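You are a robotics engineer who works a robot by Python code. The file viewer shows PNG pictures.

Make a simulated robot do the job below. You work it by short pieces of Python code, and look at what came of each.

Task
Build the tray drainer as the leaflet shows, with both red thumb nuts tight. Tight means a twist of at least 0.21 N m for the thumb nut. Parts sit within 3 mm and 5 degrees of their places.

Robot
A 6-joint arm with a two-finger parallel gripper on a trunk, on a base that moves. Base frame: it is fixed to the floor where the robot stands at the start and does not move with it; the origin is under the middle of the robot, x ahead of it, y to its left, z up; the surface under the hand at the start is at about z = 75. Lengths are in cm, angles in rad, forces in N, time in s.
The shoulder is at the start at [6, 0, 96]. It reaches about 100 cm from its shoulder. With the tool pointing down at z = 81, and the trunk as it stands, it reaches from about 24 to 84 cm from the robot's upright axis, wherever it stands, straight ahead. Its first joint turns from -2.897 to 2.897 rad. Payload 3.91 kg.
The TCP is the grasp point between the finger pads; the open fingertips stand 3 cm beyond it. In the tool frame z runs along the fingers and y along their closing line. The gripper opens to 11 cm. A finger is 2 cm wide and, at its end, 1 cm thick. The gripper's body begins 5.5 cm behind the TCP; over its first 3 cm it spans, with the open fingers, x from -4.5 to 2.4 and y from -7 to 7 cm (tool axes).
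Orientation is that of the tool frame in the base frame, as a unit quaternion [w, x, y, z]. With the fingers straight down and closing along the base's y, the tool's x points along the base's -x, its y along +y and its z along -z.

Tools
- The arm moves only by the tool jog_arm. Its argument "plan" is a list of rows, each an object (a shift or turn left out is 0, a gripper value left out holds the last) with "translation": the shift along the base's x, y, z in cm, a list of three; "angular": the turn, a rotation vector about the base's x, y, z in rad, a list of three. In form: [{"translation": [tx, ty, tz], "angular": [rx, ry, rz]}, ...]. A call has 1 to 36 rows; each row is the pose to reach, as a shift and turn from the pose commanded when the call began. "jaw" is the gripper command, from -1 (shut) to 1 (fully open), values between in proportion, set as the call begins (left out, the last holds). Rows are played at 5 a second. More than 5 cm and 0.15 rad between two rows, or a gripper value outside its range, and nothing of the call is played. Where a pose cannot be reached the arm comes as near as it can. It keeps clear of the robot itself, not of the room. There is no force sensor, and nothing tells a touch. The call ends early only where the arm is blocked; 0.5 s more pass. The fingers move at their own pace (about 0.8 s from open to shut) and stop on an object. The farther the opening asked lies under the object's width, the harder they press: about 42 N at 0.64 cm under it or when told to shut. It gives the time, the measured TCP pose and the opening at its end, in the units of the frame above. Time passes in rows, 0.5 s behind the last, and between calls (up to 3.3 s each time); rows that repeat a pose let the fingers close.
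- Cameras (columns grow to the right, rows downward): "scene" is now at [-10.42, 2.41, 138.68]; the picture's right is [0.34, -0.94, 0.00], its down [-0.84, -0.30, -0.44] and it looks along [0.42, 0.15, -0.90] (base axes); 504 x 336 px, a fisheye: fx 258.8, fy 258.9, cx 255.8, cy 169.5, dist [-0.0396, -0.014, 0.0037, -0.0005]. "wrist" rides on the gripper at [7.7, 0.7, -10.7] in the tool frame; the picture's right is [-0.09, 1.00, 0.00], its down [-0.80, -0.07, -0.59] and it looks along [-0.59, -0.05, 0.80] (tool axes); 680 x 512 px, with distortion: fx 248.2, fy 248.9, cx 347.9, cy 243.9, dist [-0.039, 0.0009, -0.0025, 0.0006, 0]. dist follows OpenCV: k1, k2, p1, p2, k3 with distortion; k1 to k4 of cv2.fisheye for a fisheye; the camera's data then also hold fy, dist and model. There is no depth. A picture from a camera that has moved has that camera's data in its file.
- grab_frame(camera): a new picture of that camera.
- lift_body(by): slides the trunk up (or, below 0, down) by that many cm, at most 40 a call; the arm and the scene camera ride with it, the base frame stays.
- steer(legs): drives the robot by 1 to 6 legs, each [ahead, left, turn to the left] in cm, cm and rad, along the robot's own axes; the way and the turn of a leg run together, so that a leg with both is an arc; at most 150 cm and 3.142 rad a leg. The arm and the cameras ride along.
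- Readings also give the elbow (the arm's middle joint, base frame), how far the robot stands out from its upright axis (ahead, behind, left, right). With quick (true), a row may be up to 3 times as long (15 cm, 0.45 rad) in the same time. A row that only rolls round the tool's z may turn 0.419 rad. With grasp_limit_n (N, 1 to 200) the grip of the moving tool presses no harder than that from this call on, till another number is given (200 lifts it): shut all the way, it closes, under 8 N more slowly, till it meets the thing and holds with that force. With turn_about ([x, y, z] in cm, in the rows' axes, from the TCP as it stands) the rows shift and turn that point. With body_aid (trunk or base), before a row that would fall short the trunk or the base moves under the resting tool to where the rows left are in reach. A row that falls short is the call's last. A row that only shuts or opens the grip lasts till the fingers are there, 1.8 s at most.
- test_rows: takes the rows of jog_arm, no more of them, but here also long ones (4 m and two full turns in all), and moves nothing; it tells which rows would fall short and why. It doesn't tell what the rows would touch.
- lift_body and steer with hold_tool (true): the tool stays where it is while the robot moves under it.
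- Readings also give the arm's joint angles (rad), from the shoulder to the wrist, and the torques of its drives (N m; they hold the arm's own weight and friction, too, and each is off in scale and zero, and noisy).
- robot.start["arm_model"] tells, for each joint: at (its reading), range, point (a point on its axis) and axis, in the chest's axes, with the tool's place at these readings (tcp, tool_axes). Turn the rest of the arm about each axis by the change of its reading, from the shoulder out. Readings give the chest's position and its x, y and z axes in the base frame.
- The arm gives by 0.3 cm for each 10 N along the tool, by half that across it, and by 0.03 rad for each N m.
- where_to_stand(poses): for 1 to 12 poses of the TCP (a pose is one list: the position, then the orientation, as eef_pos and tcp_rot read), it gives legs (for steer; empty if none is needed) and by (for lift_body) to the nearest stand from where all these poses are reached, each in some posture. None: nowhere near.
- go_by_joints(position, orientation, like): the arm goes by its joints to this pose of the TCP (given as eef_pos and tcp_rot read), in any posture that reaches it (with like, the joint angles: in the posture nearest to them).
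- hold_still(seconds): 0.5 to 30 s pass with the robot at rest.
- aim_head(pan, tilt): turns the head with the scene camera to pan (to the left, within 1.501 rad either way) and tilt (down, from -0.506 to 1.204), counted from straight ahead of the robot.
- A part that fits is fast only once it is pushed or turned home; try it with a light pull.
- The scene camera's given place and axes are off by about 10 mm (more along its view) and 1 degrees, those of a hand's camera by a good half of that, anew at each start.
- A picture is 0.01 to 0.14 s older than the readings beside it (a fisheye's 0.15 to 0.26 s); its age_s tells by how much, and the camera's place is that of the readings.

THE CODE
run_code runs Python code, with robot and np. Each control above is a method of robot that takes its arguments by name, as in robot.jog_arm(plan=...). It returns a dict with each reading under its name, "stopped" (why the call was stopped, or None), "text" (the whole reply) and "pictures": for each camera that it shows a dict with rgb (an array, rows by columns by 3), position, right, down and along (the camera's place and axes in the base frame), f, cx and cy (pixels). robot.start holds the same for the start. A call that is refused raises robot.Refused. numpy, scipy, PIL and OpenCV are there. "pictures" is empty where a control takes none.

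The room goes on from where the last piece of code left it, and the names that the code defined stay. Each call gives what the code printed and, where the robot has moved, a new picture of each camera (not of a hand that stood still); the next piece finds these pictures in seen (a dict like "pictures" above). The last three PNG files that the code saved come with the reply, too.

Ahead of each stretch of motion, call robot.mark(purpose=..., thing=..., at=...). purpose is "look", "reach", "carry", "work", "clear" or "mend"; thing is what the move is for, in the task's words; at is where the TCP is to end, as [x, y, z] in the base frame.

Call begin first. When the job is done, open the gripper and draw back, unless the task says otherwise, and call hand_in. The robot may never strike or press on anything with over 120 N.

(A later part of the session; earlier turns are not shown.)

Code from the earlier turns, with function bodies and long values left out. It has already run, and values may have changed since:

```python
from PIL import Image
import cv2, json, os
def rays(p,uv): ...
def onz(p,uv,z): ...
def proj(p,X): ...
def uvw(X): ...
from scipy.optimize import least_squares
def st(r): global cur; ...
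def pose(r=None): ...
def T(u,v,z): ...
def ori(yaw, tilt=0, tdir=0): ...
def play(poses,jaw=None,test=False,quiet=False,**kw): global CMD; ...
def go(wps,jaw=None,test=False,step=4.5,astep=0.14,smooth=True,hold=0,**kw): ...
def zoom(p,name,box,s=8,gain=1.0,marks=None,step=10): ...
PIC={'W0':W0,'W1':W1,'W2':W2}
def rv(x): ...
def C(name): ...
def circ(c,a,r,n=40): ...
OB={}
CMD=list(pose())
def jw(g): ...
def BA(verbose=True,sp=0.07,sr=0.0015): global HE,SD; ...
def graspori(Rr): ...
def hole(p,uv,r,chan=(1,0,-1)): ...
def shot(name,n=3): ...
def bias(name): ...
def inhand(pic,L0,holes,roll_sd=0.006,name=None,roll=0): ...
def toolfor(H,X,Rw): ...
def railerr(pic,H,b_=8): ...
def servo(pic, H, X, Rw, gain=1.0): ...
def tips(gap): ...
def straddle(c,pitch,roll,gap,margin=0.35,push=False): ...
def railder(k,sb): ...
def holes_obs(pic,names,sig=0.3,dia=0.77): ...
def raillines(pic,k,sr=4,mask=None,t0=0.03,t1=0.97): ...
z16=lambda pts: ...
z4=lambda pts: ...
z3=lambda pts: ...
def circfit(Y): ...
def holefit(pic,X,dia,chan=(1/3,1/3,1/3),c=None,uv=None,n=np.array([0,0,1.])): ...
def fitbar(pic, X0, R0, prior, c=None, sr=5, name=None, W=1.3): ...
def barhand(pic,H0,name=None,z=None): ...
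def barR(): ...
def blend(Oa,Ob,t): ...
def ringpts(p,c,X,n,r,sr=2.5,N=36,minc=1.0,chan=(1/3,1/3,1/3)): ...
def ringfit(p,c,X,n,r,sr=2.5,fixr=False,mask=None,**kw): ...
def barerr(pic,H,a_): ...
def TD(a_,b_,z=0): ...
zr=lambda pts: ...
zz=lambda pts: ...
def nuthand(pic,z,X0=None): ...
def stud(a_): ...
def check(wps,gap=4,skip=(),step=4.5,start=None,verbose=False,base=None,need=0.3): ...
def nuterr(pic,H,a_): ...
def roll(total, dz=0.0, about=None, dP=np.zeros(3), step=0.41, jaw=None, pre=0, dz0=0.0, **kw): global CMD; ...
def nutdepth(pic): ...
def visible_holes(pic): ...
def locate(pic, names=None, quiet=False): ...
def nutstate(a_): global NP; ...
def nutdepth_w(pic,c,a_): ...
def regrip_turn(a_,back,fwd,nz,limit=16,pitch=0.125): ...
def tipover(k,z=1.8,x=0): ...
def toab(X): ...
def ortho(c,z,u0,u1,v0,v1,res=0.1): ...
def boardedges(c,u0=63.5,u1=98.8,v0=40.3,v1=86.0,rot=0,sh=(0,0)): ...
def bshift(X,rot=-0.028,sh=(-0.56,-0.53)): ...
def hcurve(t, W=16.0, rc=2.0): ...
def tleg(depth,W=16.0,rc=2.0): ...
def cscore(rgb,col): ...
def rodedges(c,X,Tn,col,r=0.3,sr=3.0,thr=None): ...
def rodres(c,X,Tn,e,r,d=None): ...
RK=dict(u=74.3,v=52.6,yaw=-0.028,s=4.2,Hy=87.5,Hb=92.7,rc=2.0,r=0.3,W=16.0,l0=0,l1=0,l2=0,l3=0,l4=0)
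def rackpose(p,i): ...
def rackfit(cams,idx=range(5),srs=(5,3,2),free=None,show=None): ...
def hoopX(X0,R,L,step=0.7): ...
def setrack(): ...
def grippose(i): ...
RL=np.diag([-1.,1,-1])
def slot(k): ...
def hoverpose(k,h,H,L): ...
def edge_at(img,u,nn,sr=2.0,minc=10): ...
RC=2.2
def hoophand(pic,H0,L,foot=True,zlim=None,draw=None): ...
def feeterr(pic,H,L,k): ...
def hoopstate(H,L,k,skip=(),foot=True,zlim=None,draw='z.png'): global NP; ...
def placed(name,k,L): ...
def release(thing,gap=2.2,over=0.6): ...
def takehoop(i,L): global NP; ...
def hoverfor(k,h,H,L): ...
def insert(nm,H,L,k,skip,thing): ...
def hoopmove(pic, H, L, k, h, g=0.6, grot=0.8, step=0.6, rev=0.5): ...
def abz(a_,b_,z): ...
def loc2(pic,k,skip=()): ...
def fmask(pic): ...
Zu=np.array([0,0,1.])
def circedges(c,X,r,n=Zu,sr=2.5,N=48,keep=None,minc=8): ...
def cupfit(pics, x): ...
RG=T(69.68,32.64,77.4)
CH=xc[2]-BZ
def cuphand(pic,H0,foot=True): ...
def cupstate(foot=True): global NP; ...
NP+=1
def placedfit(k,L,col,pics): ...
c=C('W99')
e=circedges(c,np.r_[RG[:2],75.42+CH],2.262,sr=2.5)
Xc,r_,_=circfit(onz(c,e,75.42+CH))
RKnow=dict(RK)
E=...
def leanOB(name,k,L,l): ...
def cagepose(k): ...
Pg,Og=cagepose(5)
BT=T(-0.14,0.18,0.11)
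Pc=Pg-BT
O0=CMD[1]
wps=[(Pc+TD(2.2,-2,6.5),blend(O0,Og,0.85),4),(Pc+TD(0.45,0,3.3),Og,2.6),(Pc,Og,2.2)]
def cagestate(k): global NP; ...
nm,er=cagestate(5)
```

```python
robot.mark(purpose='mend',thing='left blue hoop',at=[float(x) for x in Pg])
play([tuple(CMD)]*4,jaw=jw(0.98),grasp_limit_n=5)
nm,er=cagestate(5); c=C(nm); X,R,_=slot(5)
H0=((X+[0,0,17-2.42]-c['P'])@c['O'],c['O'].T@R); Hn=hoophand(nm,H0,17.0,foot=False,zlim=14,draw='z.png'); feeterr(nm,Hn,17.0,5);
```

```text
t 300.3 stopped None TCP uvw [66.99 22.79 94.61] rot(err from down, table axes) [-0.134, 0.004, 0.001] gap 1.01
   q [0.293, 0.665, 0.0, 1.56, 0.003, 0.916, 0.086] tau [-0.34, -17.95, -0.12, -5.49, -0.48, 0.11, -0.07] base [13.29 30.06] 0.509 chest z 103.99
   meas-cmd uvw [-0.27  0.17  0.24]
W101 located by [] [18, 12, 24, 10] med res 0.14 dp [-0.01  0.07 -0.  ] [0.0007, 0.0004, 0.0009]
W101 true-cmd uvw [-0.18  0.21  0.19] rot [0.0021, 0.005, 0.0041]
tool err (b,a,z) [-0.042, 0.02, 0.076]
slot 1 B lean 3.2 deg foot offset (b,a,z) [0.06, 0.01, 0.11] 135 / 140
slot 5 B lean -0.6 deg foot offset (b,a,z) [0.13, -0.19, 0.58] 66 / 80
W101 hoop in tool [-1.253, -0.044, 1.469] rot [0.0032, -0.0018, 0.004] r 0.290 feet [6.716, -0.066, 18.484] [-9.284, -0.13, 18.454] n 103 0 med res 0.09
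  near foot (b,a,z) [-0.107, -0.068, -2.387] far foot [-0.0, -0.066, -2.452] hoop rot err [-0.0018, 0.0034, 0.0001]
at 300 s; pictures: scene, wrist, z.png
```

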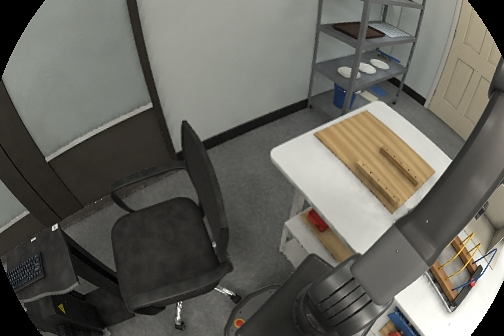

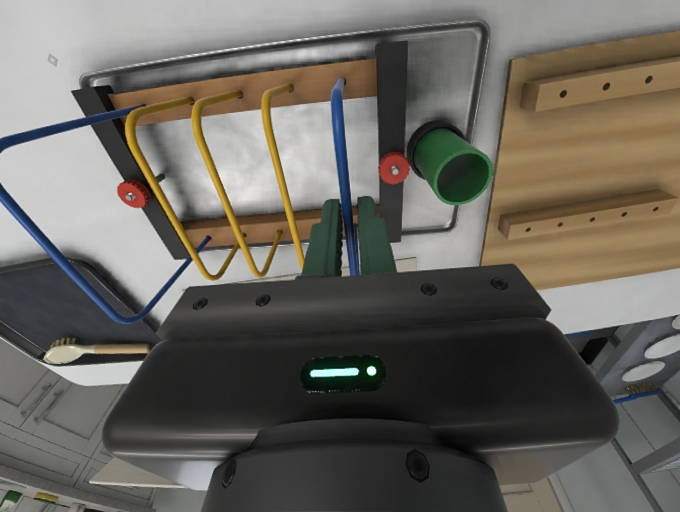

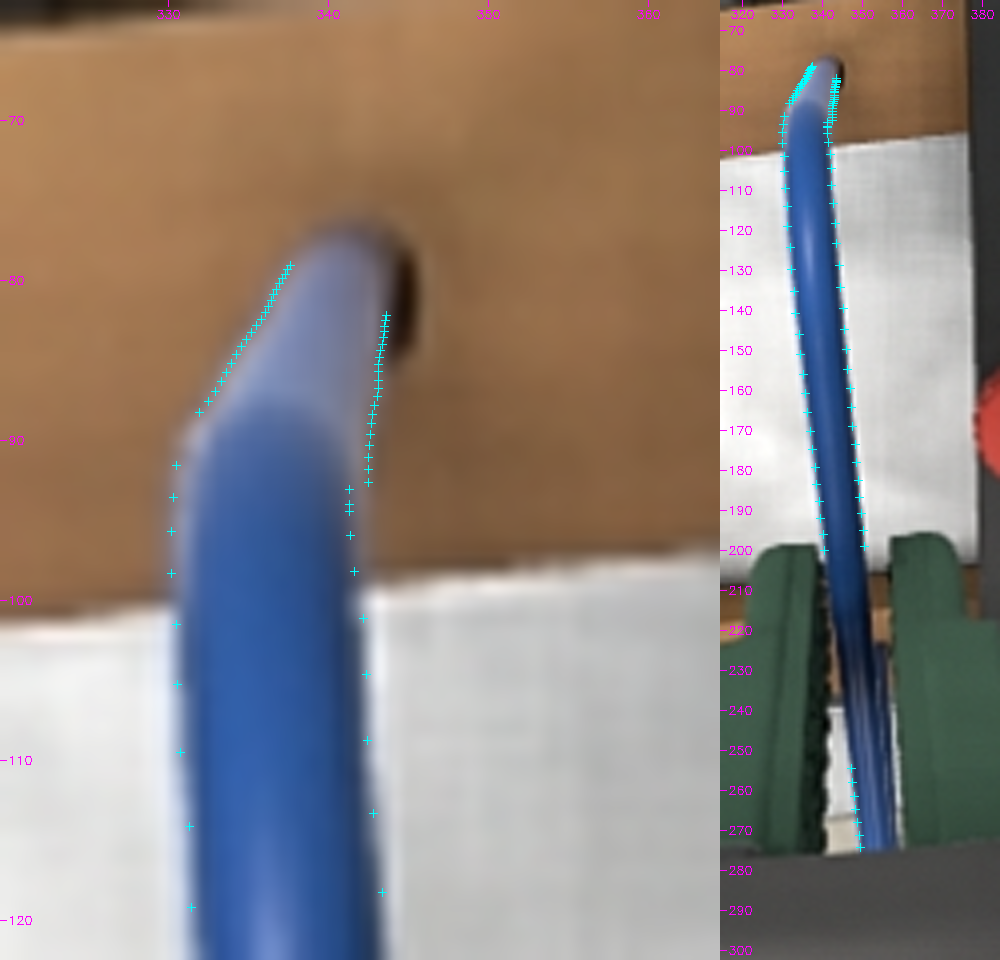

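```python
leanOB('P5',5,17,0.0)
Pg,Og=cagepose(1); Pc=Pg-BT; O0=CMD[1]
wps=[(CMD[0]+[0,0,4.6],O0,2.8),((CMD[0]+Pc)/2+[0,0,6.2],Og,4.5),(Pc+TD(-0.2,0,4.6),Og,2.8),(Pc+TD(-0.35,0,2.4),Og,2.4),(Pc,Og,2.2)]
check(wps,gap=4.6,need=0.6)
robot.mark(purpose='clear',thing='left blue hoop',at=[float(x) for x in CMD[0]])
play([tuple(CMD)],jaw=jw(4.6),grasp_limit_n=200); assert cur['finger_gap']>4
robot.mark(purpose='mend',thing='right blue hoop',at=[float(x) for x in Pg])
go(wps)
nm,er=cagestate(1)
if abs(er[1])<0.17:
    play([tuple(CMD)]*4,jaw=jw(0.98),grasp_limit_n=5)
    nm,er=cagestate(1); c=C(nm); X,R,_=slot(1)
    H0=((X+[0,0,17-2.42]-c['P'])@c['O'],c['O'].T@R); Hn=hoophand(nm,H0,17.0,foot=False,zlim=14,draw='z.png'); feeterr(nm,Hn,17.0,1);
```

```text
12 rows; ik err 0.00 min elbow 1.35 q end [ 0.69  0.76  0.    1.39 -0.    0.99 -0.3 ] worst (1.3, 'P1', 'fing') at [64.56  2.8  94.37]
t 301.1 stopped None TCP uvw [67.02 22.82 94.63] rot(err from down, table axes) [-0.134, 0.004, 0.001] gap 4.61
   q [0.291, 0.667, 0.0, 1.559, 0.003, 0.92, 0.086] tau [-0.46, -17.97, -0.02, -5.11, -0.46, 0.08, -0.08] base [13.29 30.06] 0.509 chest z 103.99
   meas-cmd uvw [-0.24  0.21  0.26]
t 304.0 stopped None TCP uvw [64.34  2.96 94.61] rot(err from down, table axes) [-0.134, 0.006, 0.001] gap 4.61
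   q [0.686, 0.747, 0.0, 1.405, 0.0, 0.995, -0.309] tau [-0.45, -19.21, 0.02, -5.85, -0.48, -0.03, -0.06] base [13.29 30.06] 0.509 chest z 104.02
   meas-cmd uvw [-0.22  0.16  0.24]
W102 located by [] [18, 11, 24, 14] med res 0.12 dp [0.01 0.02 0.01] [0.0002, 0.0001, 0.0006]
W102 true-cmd uvw [-0.24  0.19  0.2 ] rot [0.0028, 0.0047, 0.0045]
tool err (b,a,z) [-0.103, -0.001, 0.092]
slot 1 B lean 3.0 deg foot offset (b,a,z) [-0.03, -0.03, 0.47] 84 / 87
slot 5 B lean -0.1 deg foot offset (b,a,z) [0.0, -0.08, 0.05] 120 / 120
t 308.5 stopped None TCP uvw [64.37  2.92 94.52] rot(err from down, table axes) [-0.132, 0.007, 0.004] gap 1.1
   q [0.688, 0.749, 0.0, 1.403, 0.002, 0.995, -0.309] tau [-0.16, -19.34, -0.02, -5.77, -0.51, 0.06, -0.07] base [13.29 30.06] 0.509 chest z 104.02
   meas-cmd uvw [-0.19  0.12  0.15]
W103 located by [] [16, 11, 24, 14] med res 0.11 dp [-0.03  0.02 -0.03] [0.0001, 0.0004, 0.0]
W103 true-cmd uvw [-0.24  0.14  0.14] rot [0.0043, 0.0063, 0.0051]
tool err (b,a,z) [-0.092, -0.048, 0.026]
slot 1 B lean -1.3 deg foot offset (b,a,z) [0.3, -0.17, 0.51] 73 / 110
slot 5 B lean -0.0 deg foot offset (b,a,z) [-0.01, -0.1, 0.08] 117 / 118
W103 hoop in tool [-1.249, 0.26, 1.419] rot [0.0195, -0.0133, 0.0062] r 0.287 feet [6.524, -0.023, 18.522] [-9.474, -0.12, 18.307] n 99 0 med res 0.09
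  near foot (b,a,z) [0.005, -0.062, -2.465] far foot [0.11, -0.078, -2.371] hoop rot err [-0.0161, -0.0065, -0.001]
at 309 s; pictures: scene, wrist, z.png
```

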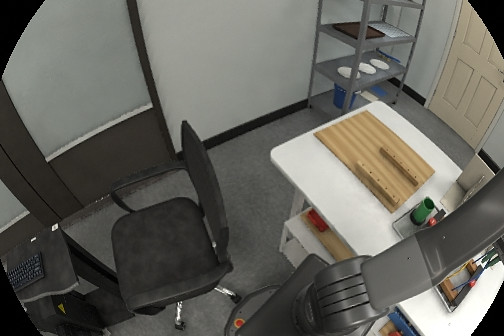

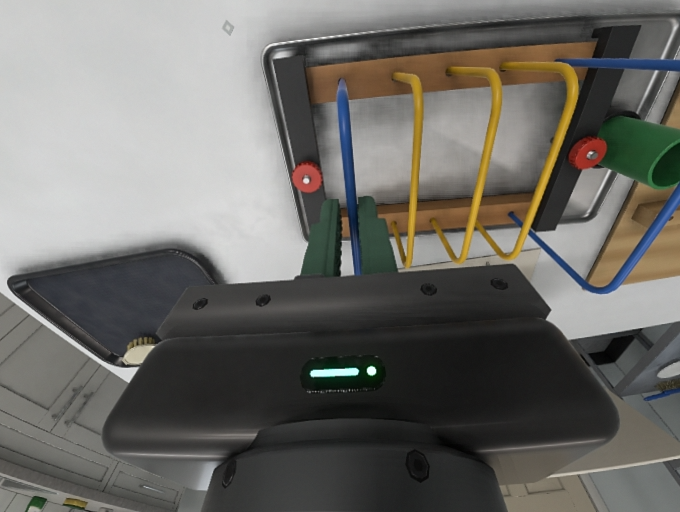

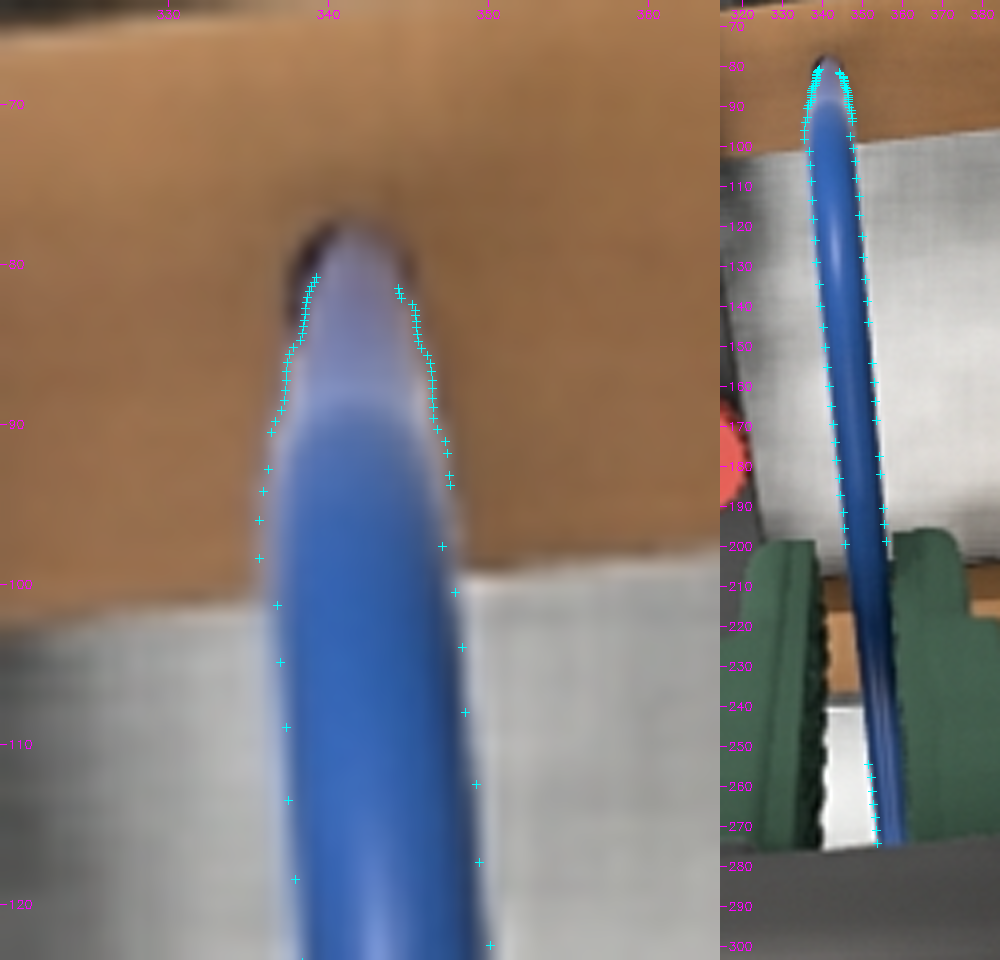

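```python
nm,er=cagestate(1); c=C(nm); print(robot.grab_frame(camera='wrist')['text'][:300])
H0=((X+[0,0,17-2.42]-c['P'])@c['O'],c['O'].T@R); Hn=hoophand(nm,H0,17.0,foot=False,zlim=14,draw='z.png'); feeterr(nm,Hn,17.0,1);
```

```text
W104 located by [] [16, 11, 24, 14] med res 0.11 dp [-0.03  0.02 -0.03] [0.0001, 0.0004, 0.0]
W104 true-cmd uvw [-0.24  0.15  0.14] rot [0.0043, 0.0063, 0.0051]
tool err (b,a,z) [-0.091, -0.048, 0.025]
slot 1 B lean -1.3 deg foot offset (b,a,z) [0.3, -0.17, 0.51] 74 / 111
slot 5 B lean -0.0 deg foot offset (b,a,z) [-0.01, -0.1, 0.08] 117 / 118
taken
W104 hoop in tool [-1.318, 0.261, 1.417] rot [0.0172, -0.0017, 0.0054] r 0.287 feet [6.654, 0.01, 18.429] [-9.346, -0.075, 18.401] n 66 0 med res 0.11
  near foot (b,a,z) [-0.124, -0.028, -2.372] far foot [-0.019, -0.032, -2.465] hoop rot err [-0.0138, 0.0051, -0.0002]
at 309 s; pictures: z.png
```

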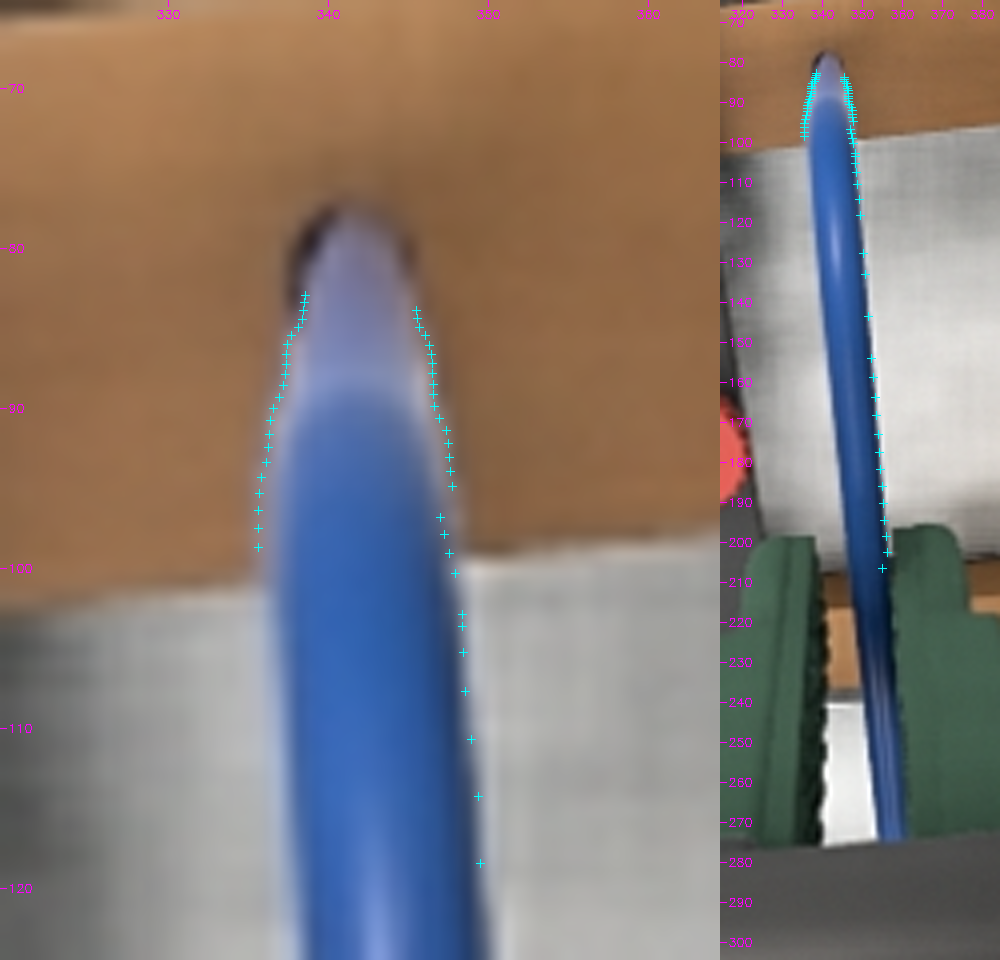

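```python
robot.mark(purpose='mend',thing='right blue hoop',at=[float(x) for x in Pg])
play([tuple(CMD)]*3,jaw=jw(0.66),grasp_limit_n=5)
nm,er=cagestate(1); c=C(nm)
H0=((X+[0,0,17-2.42]-c['P'])@c['O'],c['O'].T@R); Hn=hoophand(nm,H0,17.0,foot=False,zlim=14,draw='z.png'); feeterr(nm,Hn,17.0,1);
```

```text
t 310.6 stopped None TCP uvw [64.34  2.91 94.57] rot(err from down, table axes) [-0.132, 0.006, 0.001] gap 0.59
   q [0.688, 0.747, 0.0, 1.405, 0.0, 0.993, -0.309] tau [-0.78, -19.69, -0.42, -5.71, -0.57, 0.18, -0.09] base [13.29 30.06] 0.509 chest z 104.02
   meas-cmd uvw [-0.22  0.11  0.2 ]
W105 located by [] [17, 11, 24, 14] med res 0.12 dp [-0.02  0.03 -0.01] [0.0002, 0.0005, -0.0002]
W105 true-cmd uvw [-0.25  0.14  0.2 ] rot [0.0028, 0.0047, 0.0047]
tool err (b,a,z) [-0.1, -0.057, 0.087]
slot 1 B lean -1.7 deg foot offset (b,a,z) [0.21, -0.55, 0.5] 64 / 91
slot 5 B lean -0.1 deg foot offset (b,a,z) [-0.01, -0.09, 0.07] 118 / 118
W105 hoop in tool [-1.249, 0.018, 1.479] rot [0.0007, -0.0034, 0.0031] r 0.288 feet [6.692, 0.03, 18.507] [-9.308, -0.019, 18.452] n 103 0 med res 0.10
  near foot (b,a,z) [-0.138, -0.039, -2.4] far foot [-0.033, -0.012, -2.437] hoop rot err [0.0014, 0.0016, 0.0017]
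at 311 s; pictures: scene, wrist, z.png
```

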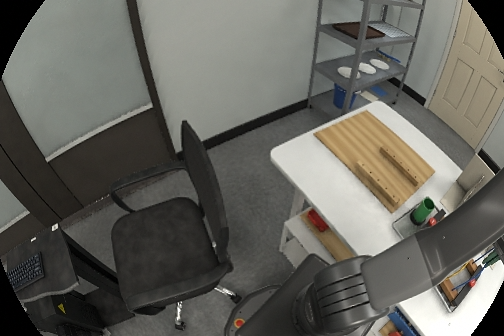

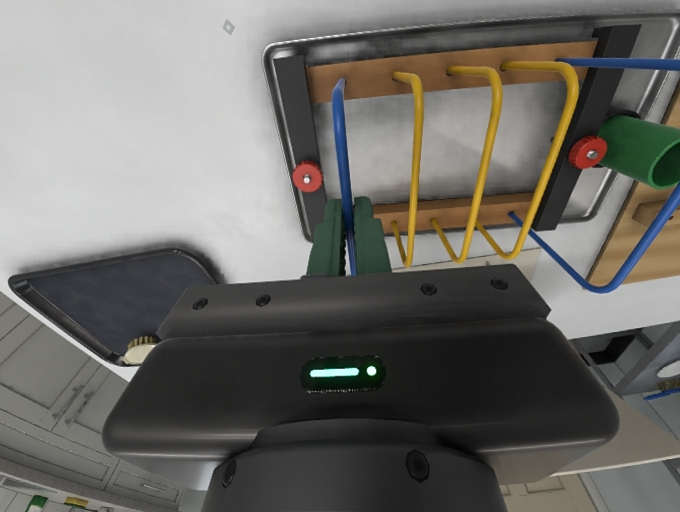

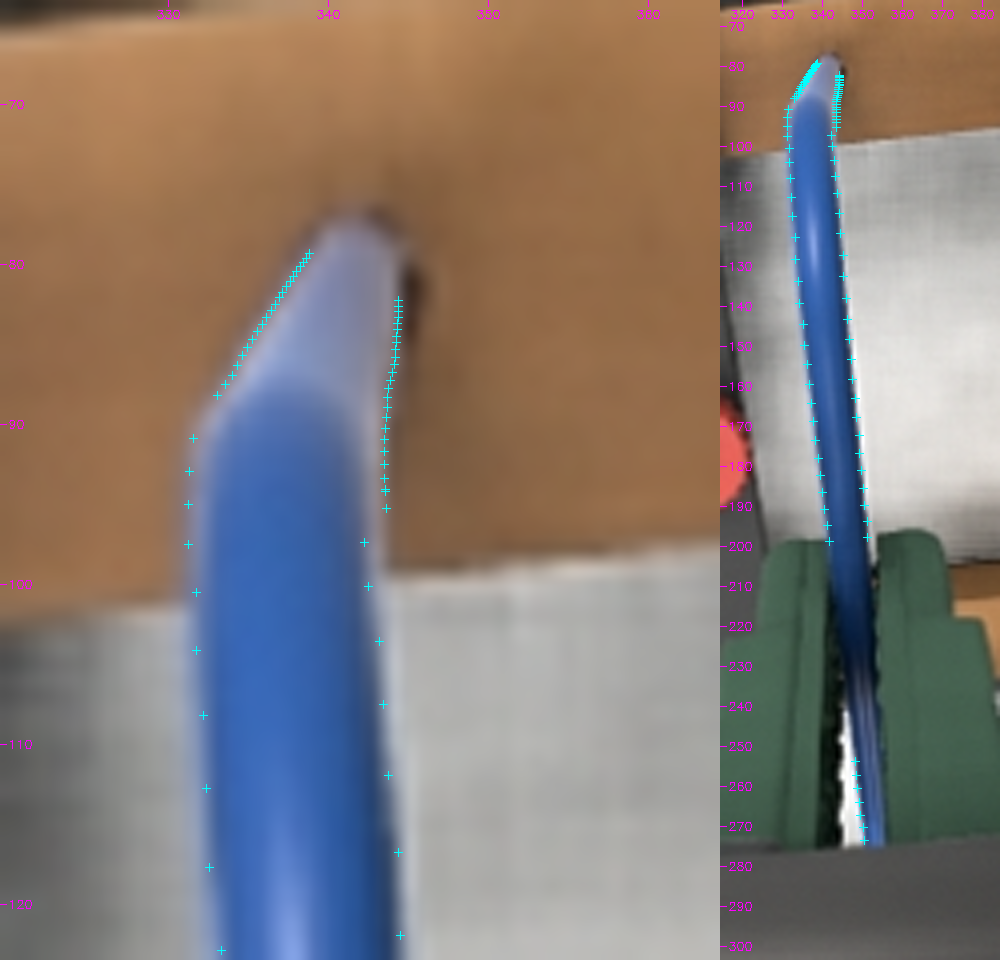

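```python
robot.mark(purpose='clear',thing='right blue hoop',at=[float(x) for x in CMD[0]])
play([tuple(CMD)]*2,jaw=jw(1.15))
nm,er=cagestate(1); c=C(nm)
H0=((X+[0,0,17-2.42]-c['P'])@c['O'],c['O'].T@R); Hn=hoophand(nm,H0,17.0,foot=False,zlim=14,draw='z.png'); feeterr(nm,Hn,17.0,1);
```

```text
t 311.2 stopped None TCP uvw [64.35  2.98 94.44] rot(err from down, table axes) [-0.132, 0.005, 0.003] gap 1.11
   q [0.688, 0.747, 0.0, 1.403, 0.002, 0.997, -0.309] tau [-0.45, -19.5, 0.07, -5.81, -0.53, 0.1, -0.08] base [13.29 30.06] 0.509 chest z 104.02
   meas-cmd uvw [-0.21  0.18  0.07]
W106 located by [] [17, 11, 24, 15] med res 0.11 dp [ 0.03 -0.01  0.  ] [-0.0002, -0.0001, -0.0005]
W106 true-cmd uvw [-0.23  0.18  0.19] rot [0.0028, 0.0058, 0.0044]
tool err (b,a,z) [-0.085, -0.016, 0.082]
slot 1 B lean -0.3 deg foot offset (b,a,z) [0.02, -0.06, 0.39] 65 / 82
slot 5 B lean -0.2 deg foot offset (b,a,z) [-0.01, -0.06, 0.03] 118 / 118
W106 hoop in tool [-1.221, 0.03, 1.474] rot [0.002, -0.0057, 0.0037] r 0.287 feet [6.681, 0.026, 18.52] [-9.319, -0.033, 18.428] n 103 0 med res 0.09
  near foot (b,a,z) [-0.132, -0.004, -2.411] far foot [-0.027, 0.008, -2.428] hoop rot err [-0.0, 0.0004, 0.0007]
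at 311 s; pictures: scene, wrist, z.png
```

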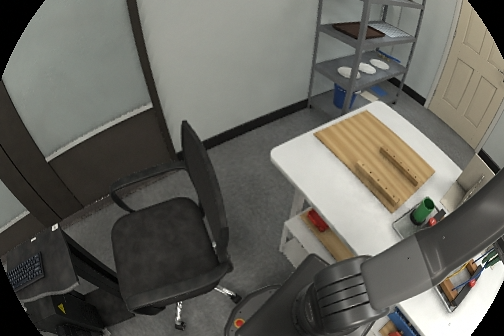

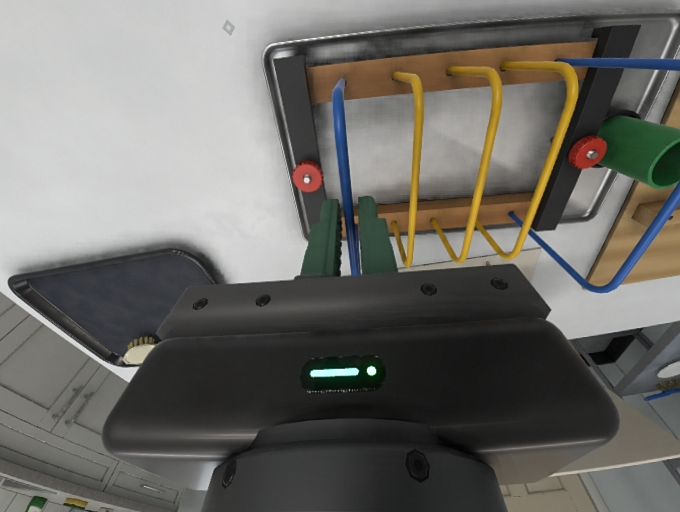

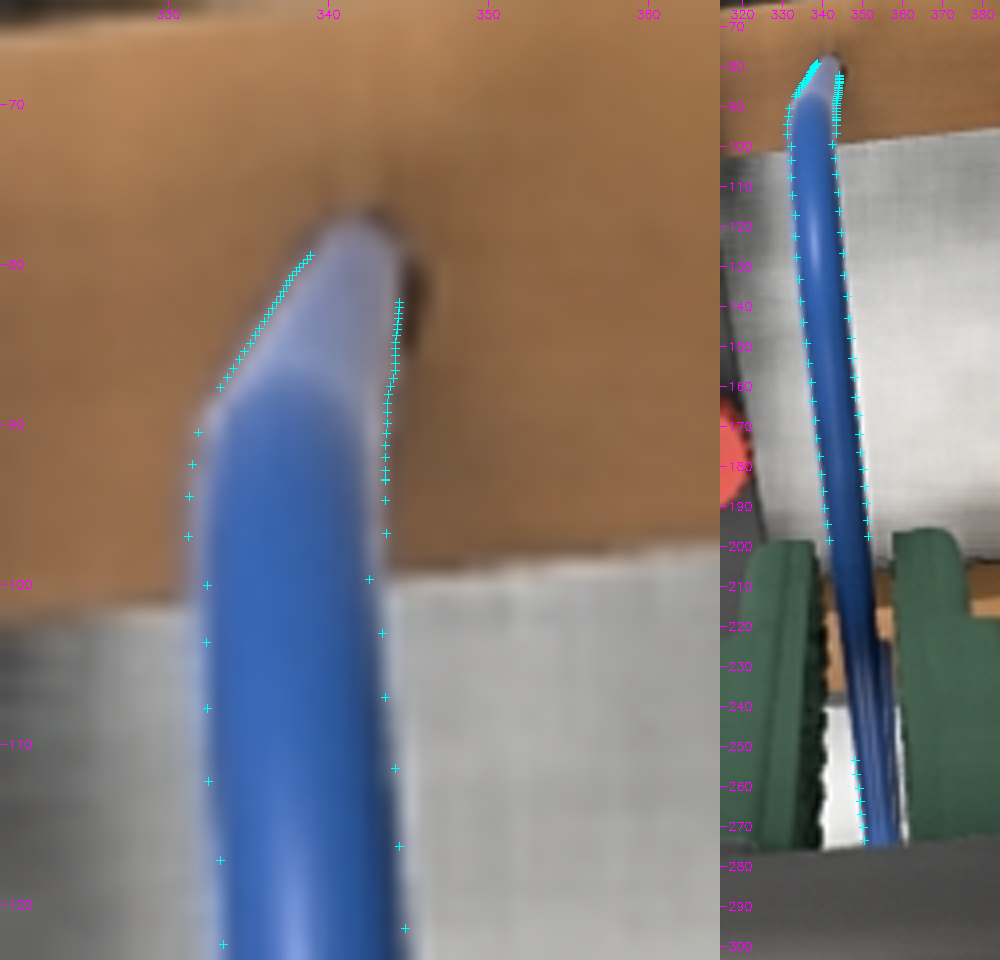

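```python
leanOB('P1',1,17,0.0); O0=CMD[1]; Pf=T(60,12.5,113); Of=ori(-0.136)
wps=[(CMD[0]+[0,0,5],O0,2.8),(T(63,5.5,105),O0,4),(Pf,Of,4)]
check(wps,gap=8,need=0.6)
robot.mark(purpose='clear',thing='right blue hoop',at=[float(x) for x in Pf])
play([tuple(CMD)],jaw=jw(4.6),grasp_limit_n=200); assert cur['finger_gap']>4
go(wps,jaw=1.0)
nm='W%d'%NP; NP+=1; shot(nm,5); c=loc2(nm,0,(1,2,3,4,5))
for k,L,col in [(1,17,'B'),(2,12,'Y'),(3,12,'Y'),(4,12,'Y'),(5,17,'B')]: placedfit(k,L,col,[nm])
mk=np.vstack([proj(c,hoopX(slot(k)[0]+[0,0,L-2.42],slot(k)[1],L-2.4,2.5)) for k,L in [(1,17),(2,12),(3,12),(4,12),(5,17)]]+[proj(c,circ(np.r_[RG[:2],75.42+CH],Zu,2.57,16)),proj(c,[stud(14.5),stud(-14.5)])])
zoom(PIC[nm],'z.png',(220,80,520,290),5,gain=1.15,step=50,marks=mk);
```

```text
8 rows; ik err 0.00 min elbow 1.34 q end [ 0.54  0.36  0.    1.42 -0.    1.36 -0.15] worst (3.5, 'P1', 'fing') at [64.56  2.8  95.6 ]
t 312.2 stopped None TCP uvw [64.35  2.98 94.46] rot(err from down, table axes) [-0.134, -0.0, 0.002] gap 4.6
   q [0.688, 0.745, 0.0, 1.408, 0.0, 0.986, -0.307] tau [-0.45, -19.58, 0.22, -5.87, -0.53, 0.08, -0.12] base [13.29 30.06] 0.509 chest z 104.02
   meas-cmd uvw [-0.21  0.18  0.09]
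t 314.3 stopped None TCP uvw [ 59.95  12.62 113.22] rot(err from down, table axes) [-0.134, -0.0, 0.002] gap 10.99
   q [0.534, 0.353, 0.0, 1.431, 0.0, 1.358, -0.155] tau [0.05, -13.04, 0.0, -7.66, -0.61, 0.13, -0.12] base [13.29 30.06] 0.509 chest z 104.02
   meas-cmd uvw [-0.05  0.12  0.22]
W107 located by [] [20, 4, 24, 9] med res 0.10 dp [-0.03 -0.01 -0.03] [-0.0004, 0.0007, 0.0003]
slot 1 B lean 0.7 deg foot offset (b,a,z) [0.05, 0.01, -0.5] 70 / 76
slot 2 Y lean -5.8 deg foot offset (b,a,z) [-0.01, -0.9, -0.1] 21 / 36
slot 3 Y lean 0.5 deg foot offset (b,a,z) [-0.0, 0.13, -0.04] 18 / 21
slot 4 Y lean 4.7 deg foot offset (b,a,z) [-0.01, 0.45, 3.35] 31 / 44
slot 5 B lean -0.1 deg foot offset (b,a,z) [0.02, -0.06, -0.04] 129 / 133
at 314 s; pictures: scene, wrist, z.png
```

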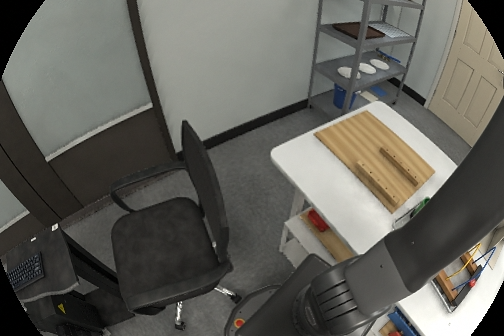

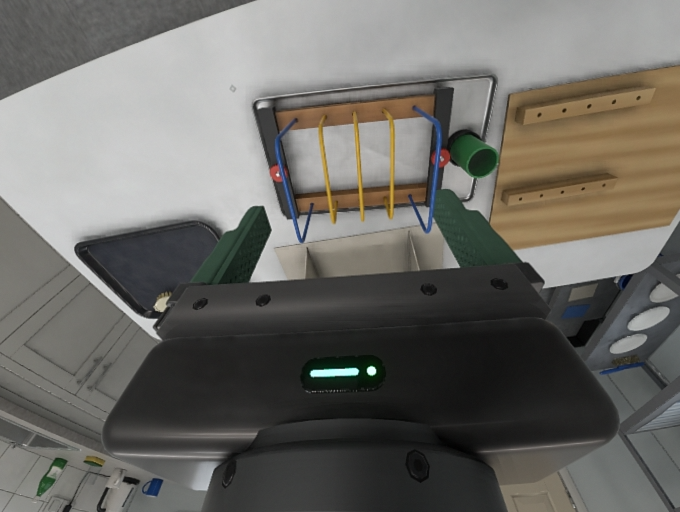

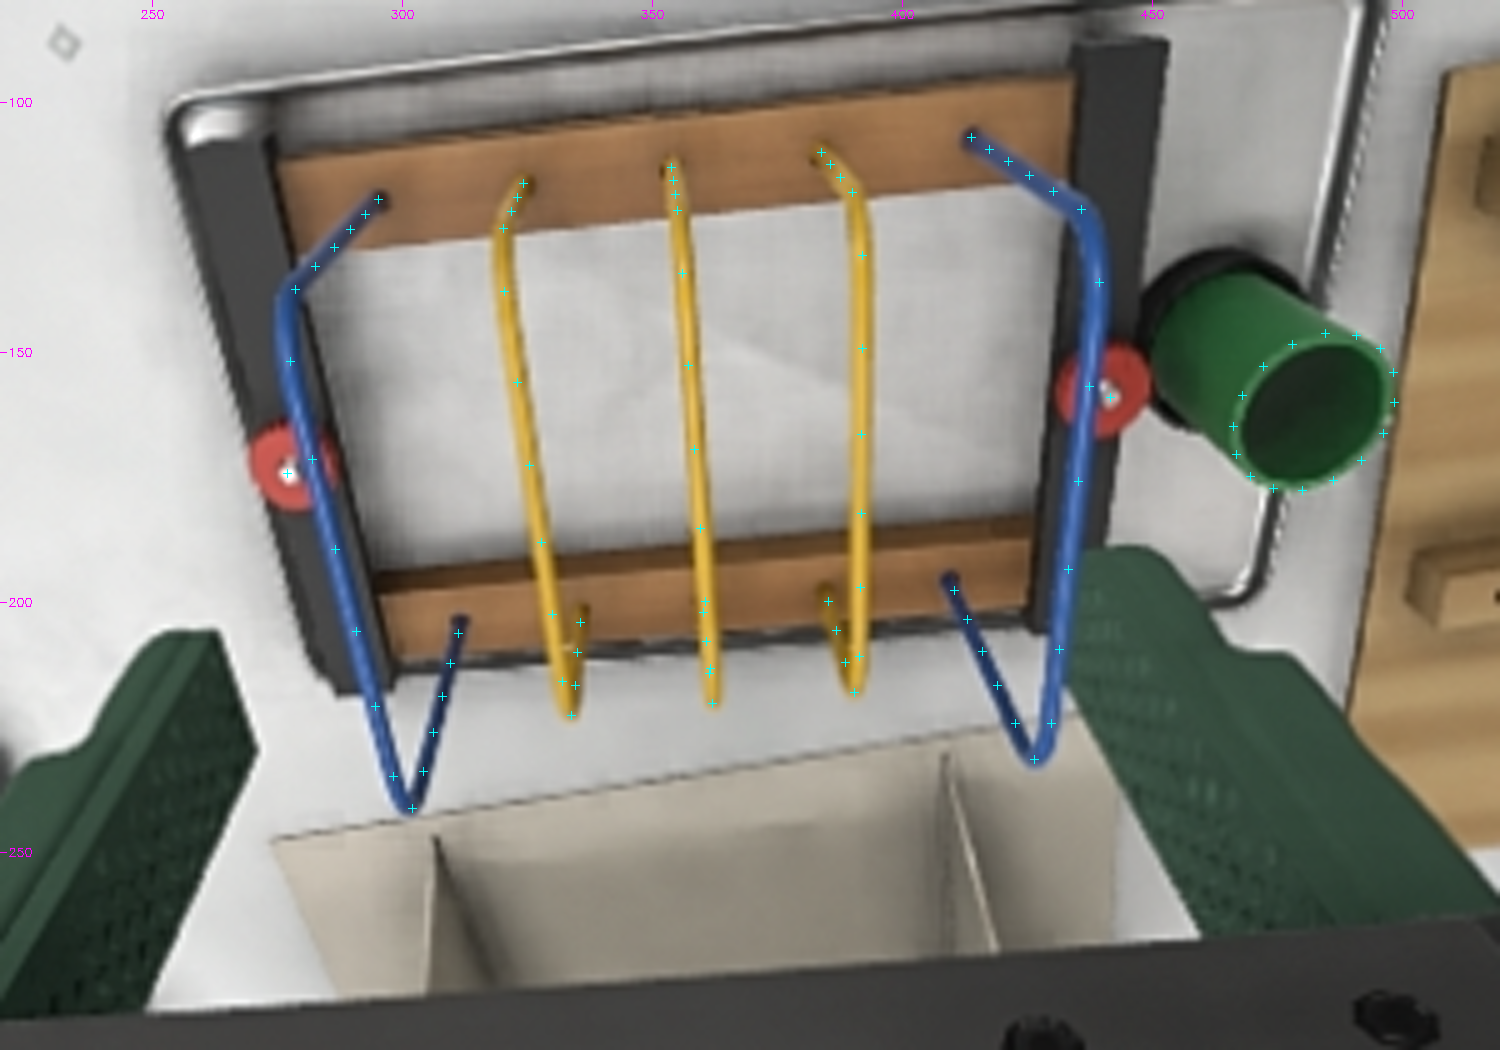

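```python
for k in (2,3,4): placedfit(k,12,'Y',['W101','W102','W105','W106'])
c=C('W107'); img=c['rgb'].astype(np.float32)
for k,L in [(1,17),(2,12),(3,12),(4,12),(5,17)]:
    X,R,_=slot(k); o=[]
    for t in np.linspace(-5,5,11):
        Pt=X+[0,0,L-2.42]+t*R[:,0]; u=proj(c,[Pt,Pt+R[:,1]*0.29,Pt-R[:,1]*0.29]); nn=(u[1]-u[2])/np.linalg.norm(u[1]-u[2])
        a,b_=edge_at(img,u[1],nn,1.8),edge_at(img,u[2],-nn,1.8)
        if a is not None and b_ is not None: o.append((onz(c,[(a+b_)/2],Pt[2])[0]-Pt)@R[:,1])
    print('slot',k,'top bar off its place by %.2f cm'%np.median(o),len(o))
print(cur['finger_gap'],uvw(pose()[0]))
```

```text
slot 2 Y lean -0.2 deg foot offset (b,a,z) [-0.07, -0.05, 0.03] 330 / 392
slot 3 Y lean -0.2 deg foot offset (b,a,z) [-0.07, 0.0, 0.02] 410 / 477
slot 4 Y lean -0.6 deg foot offset (b,a,z) [-0.06, -0.14, 0.05] 393 / 432
slot 1 top bar off its place by -0.09 cm 8
slot 2 top bar off its place by -0.01 cm 11
slot 3 top bar off its place by 0.03 cm 11
slot 4 top bar off its place by -0.01 cm 11
slot 5 top bar off its place by -0.07 cm 9
10.99 [[ 59.95  12.62 113.22]]
at 314 s; pictures: none, as the robot has not moved
```

Request:
hand_in()

```text
Handed in.
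```

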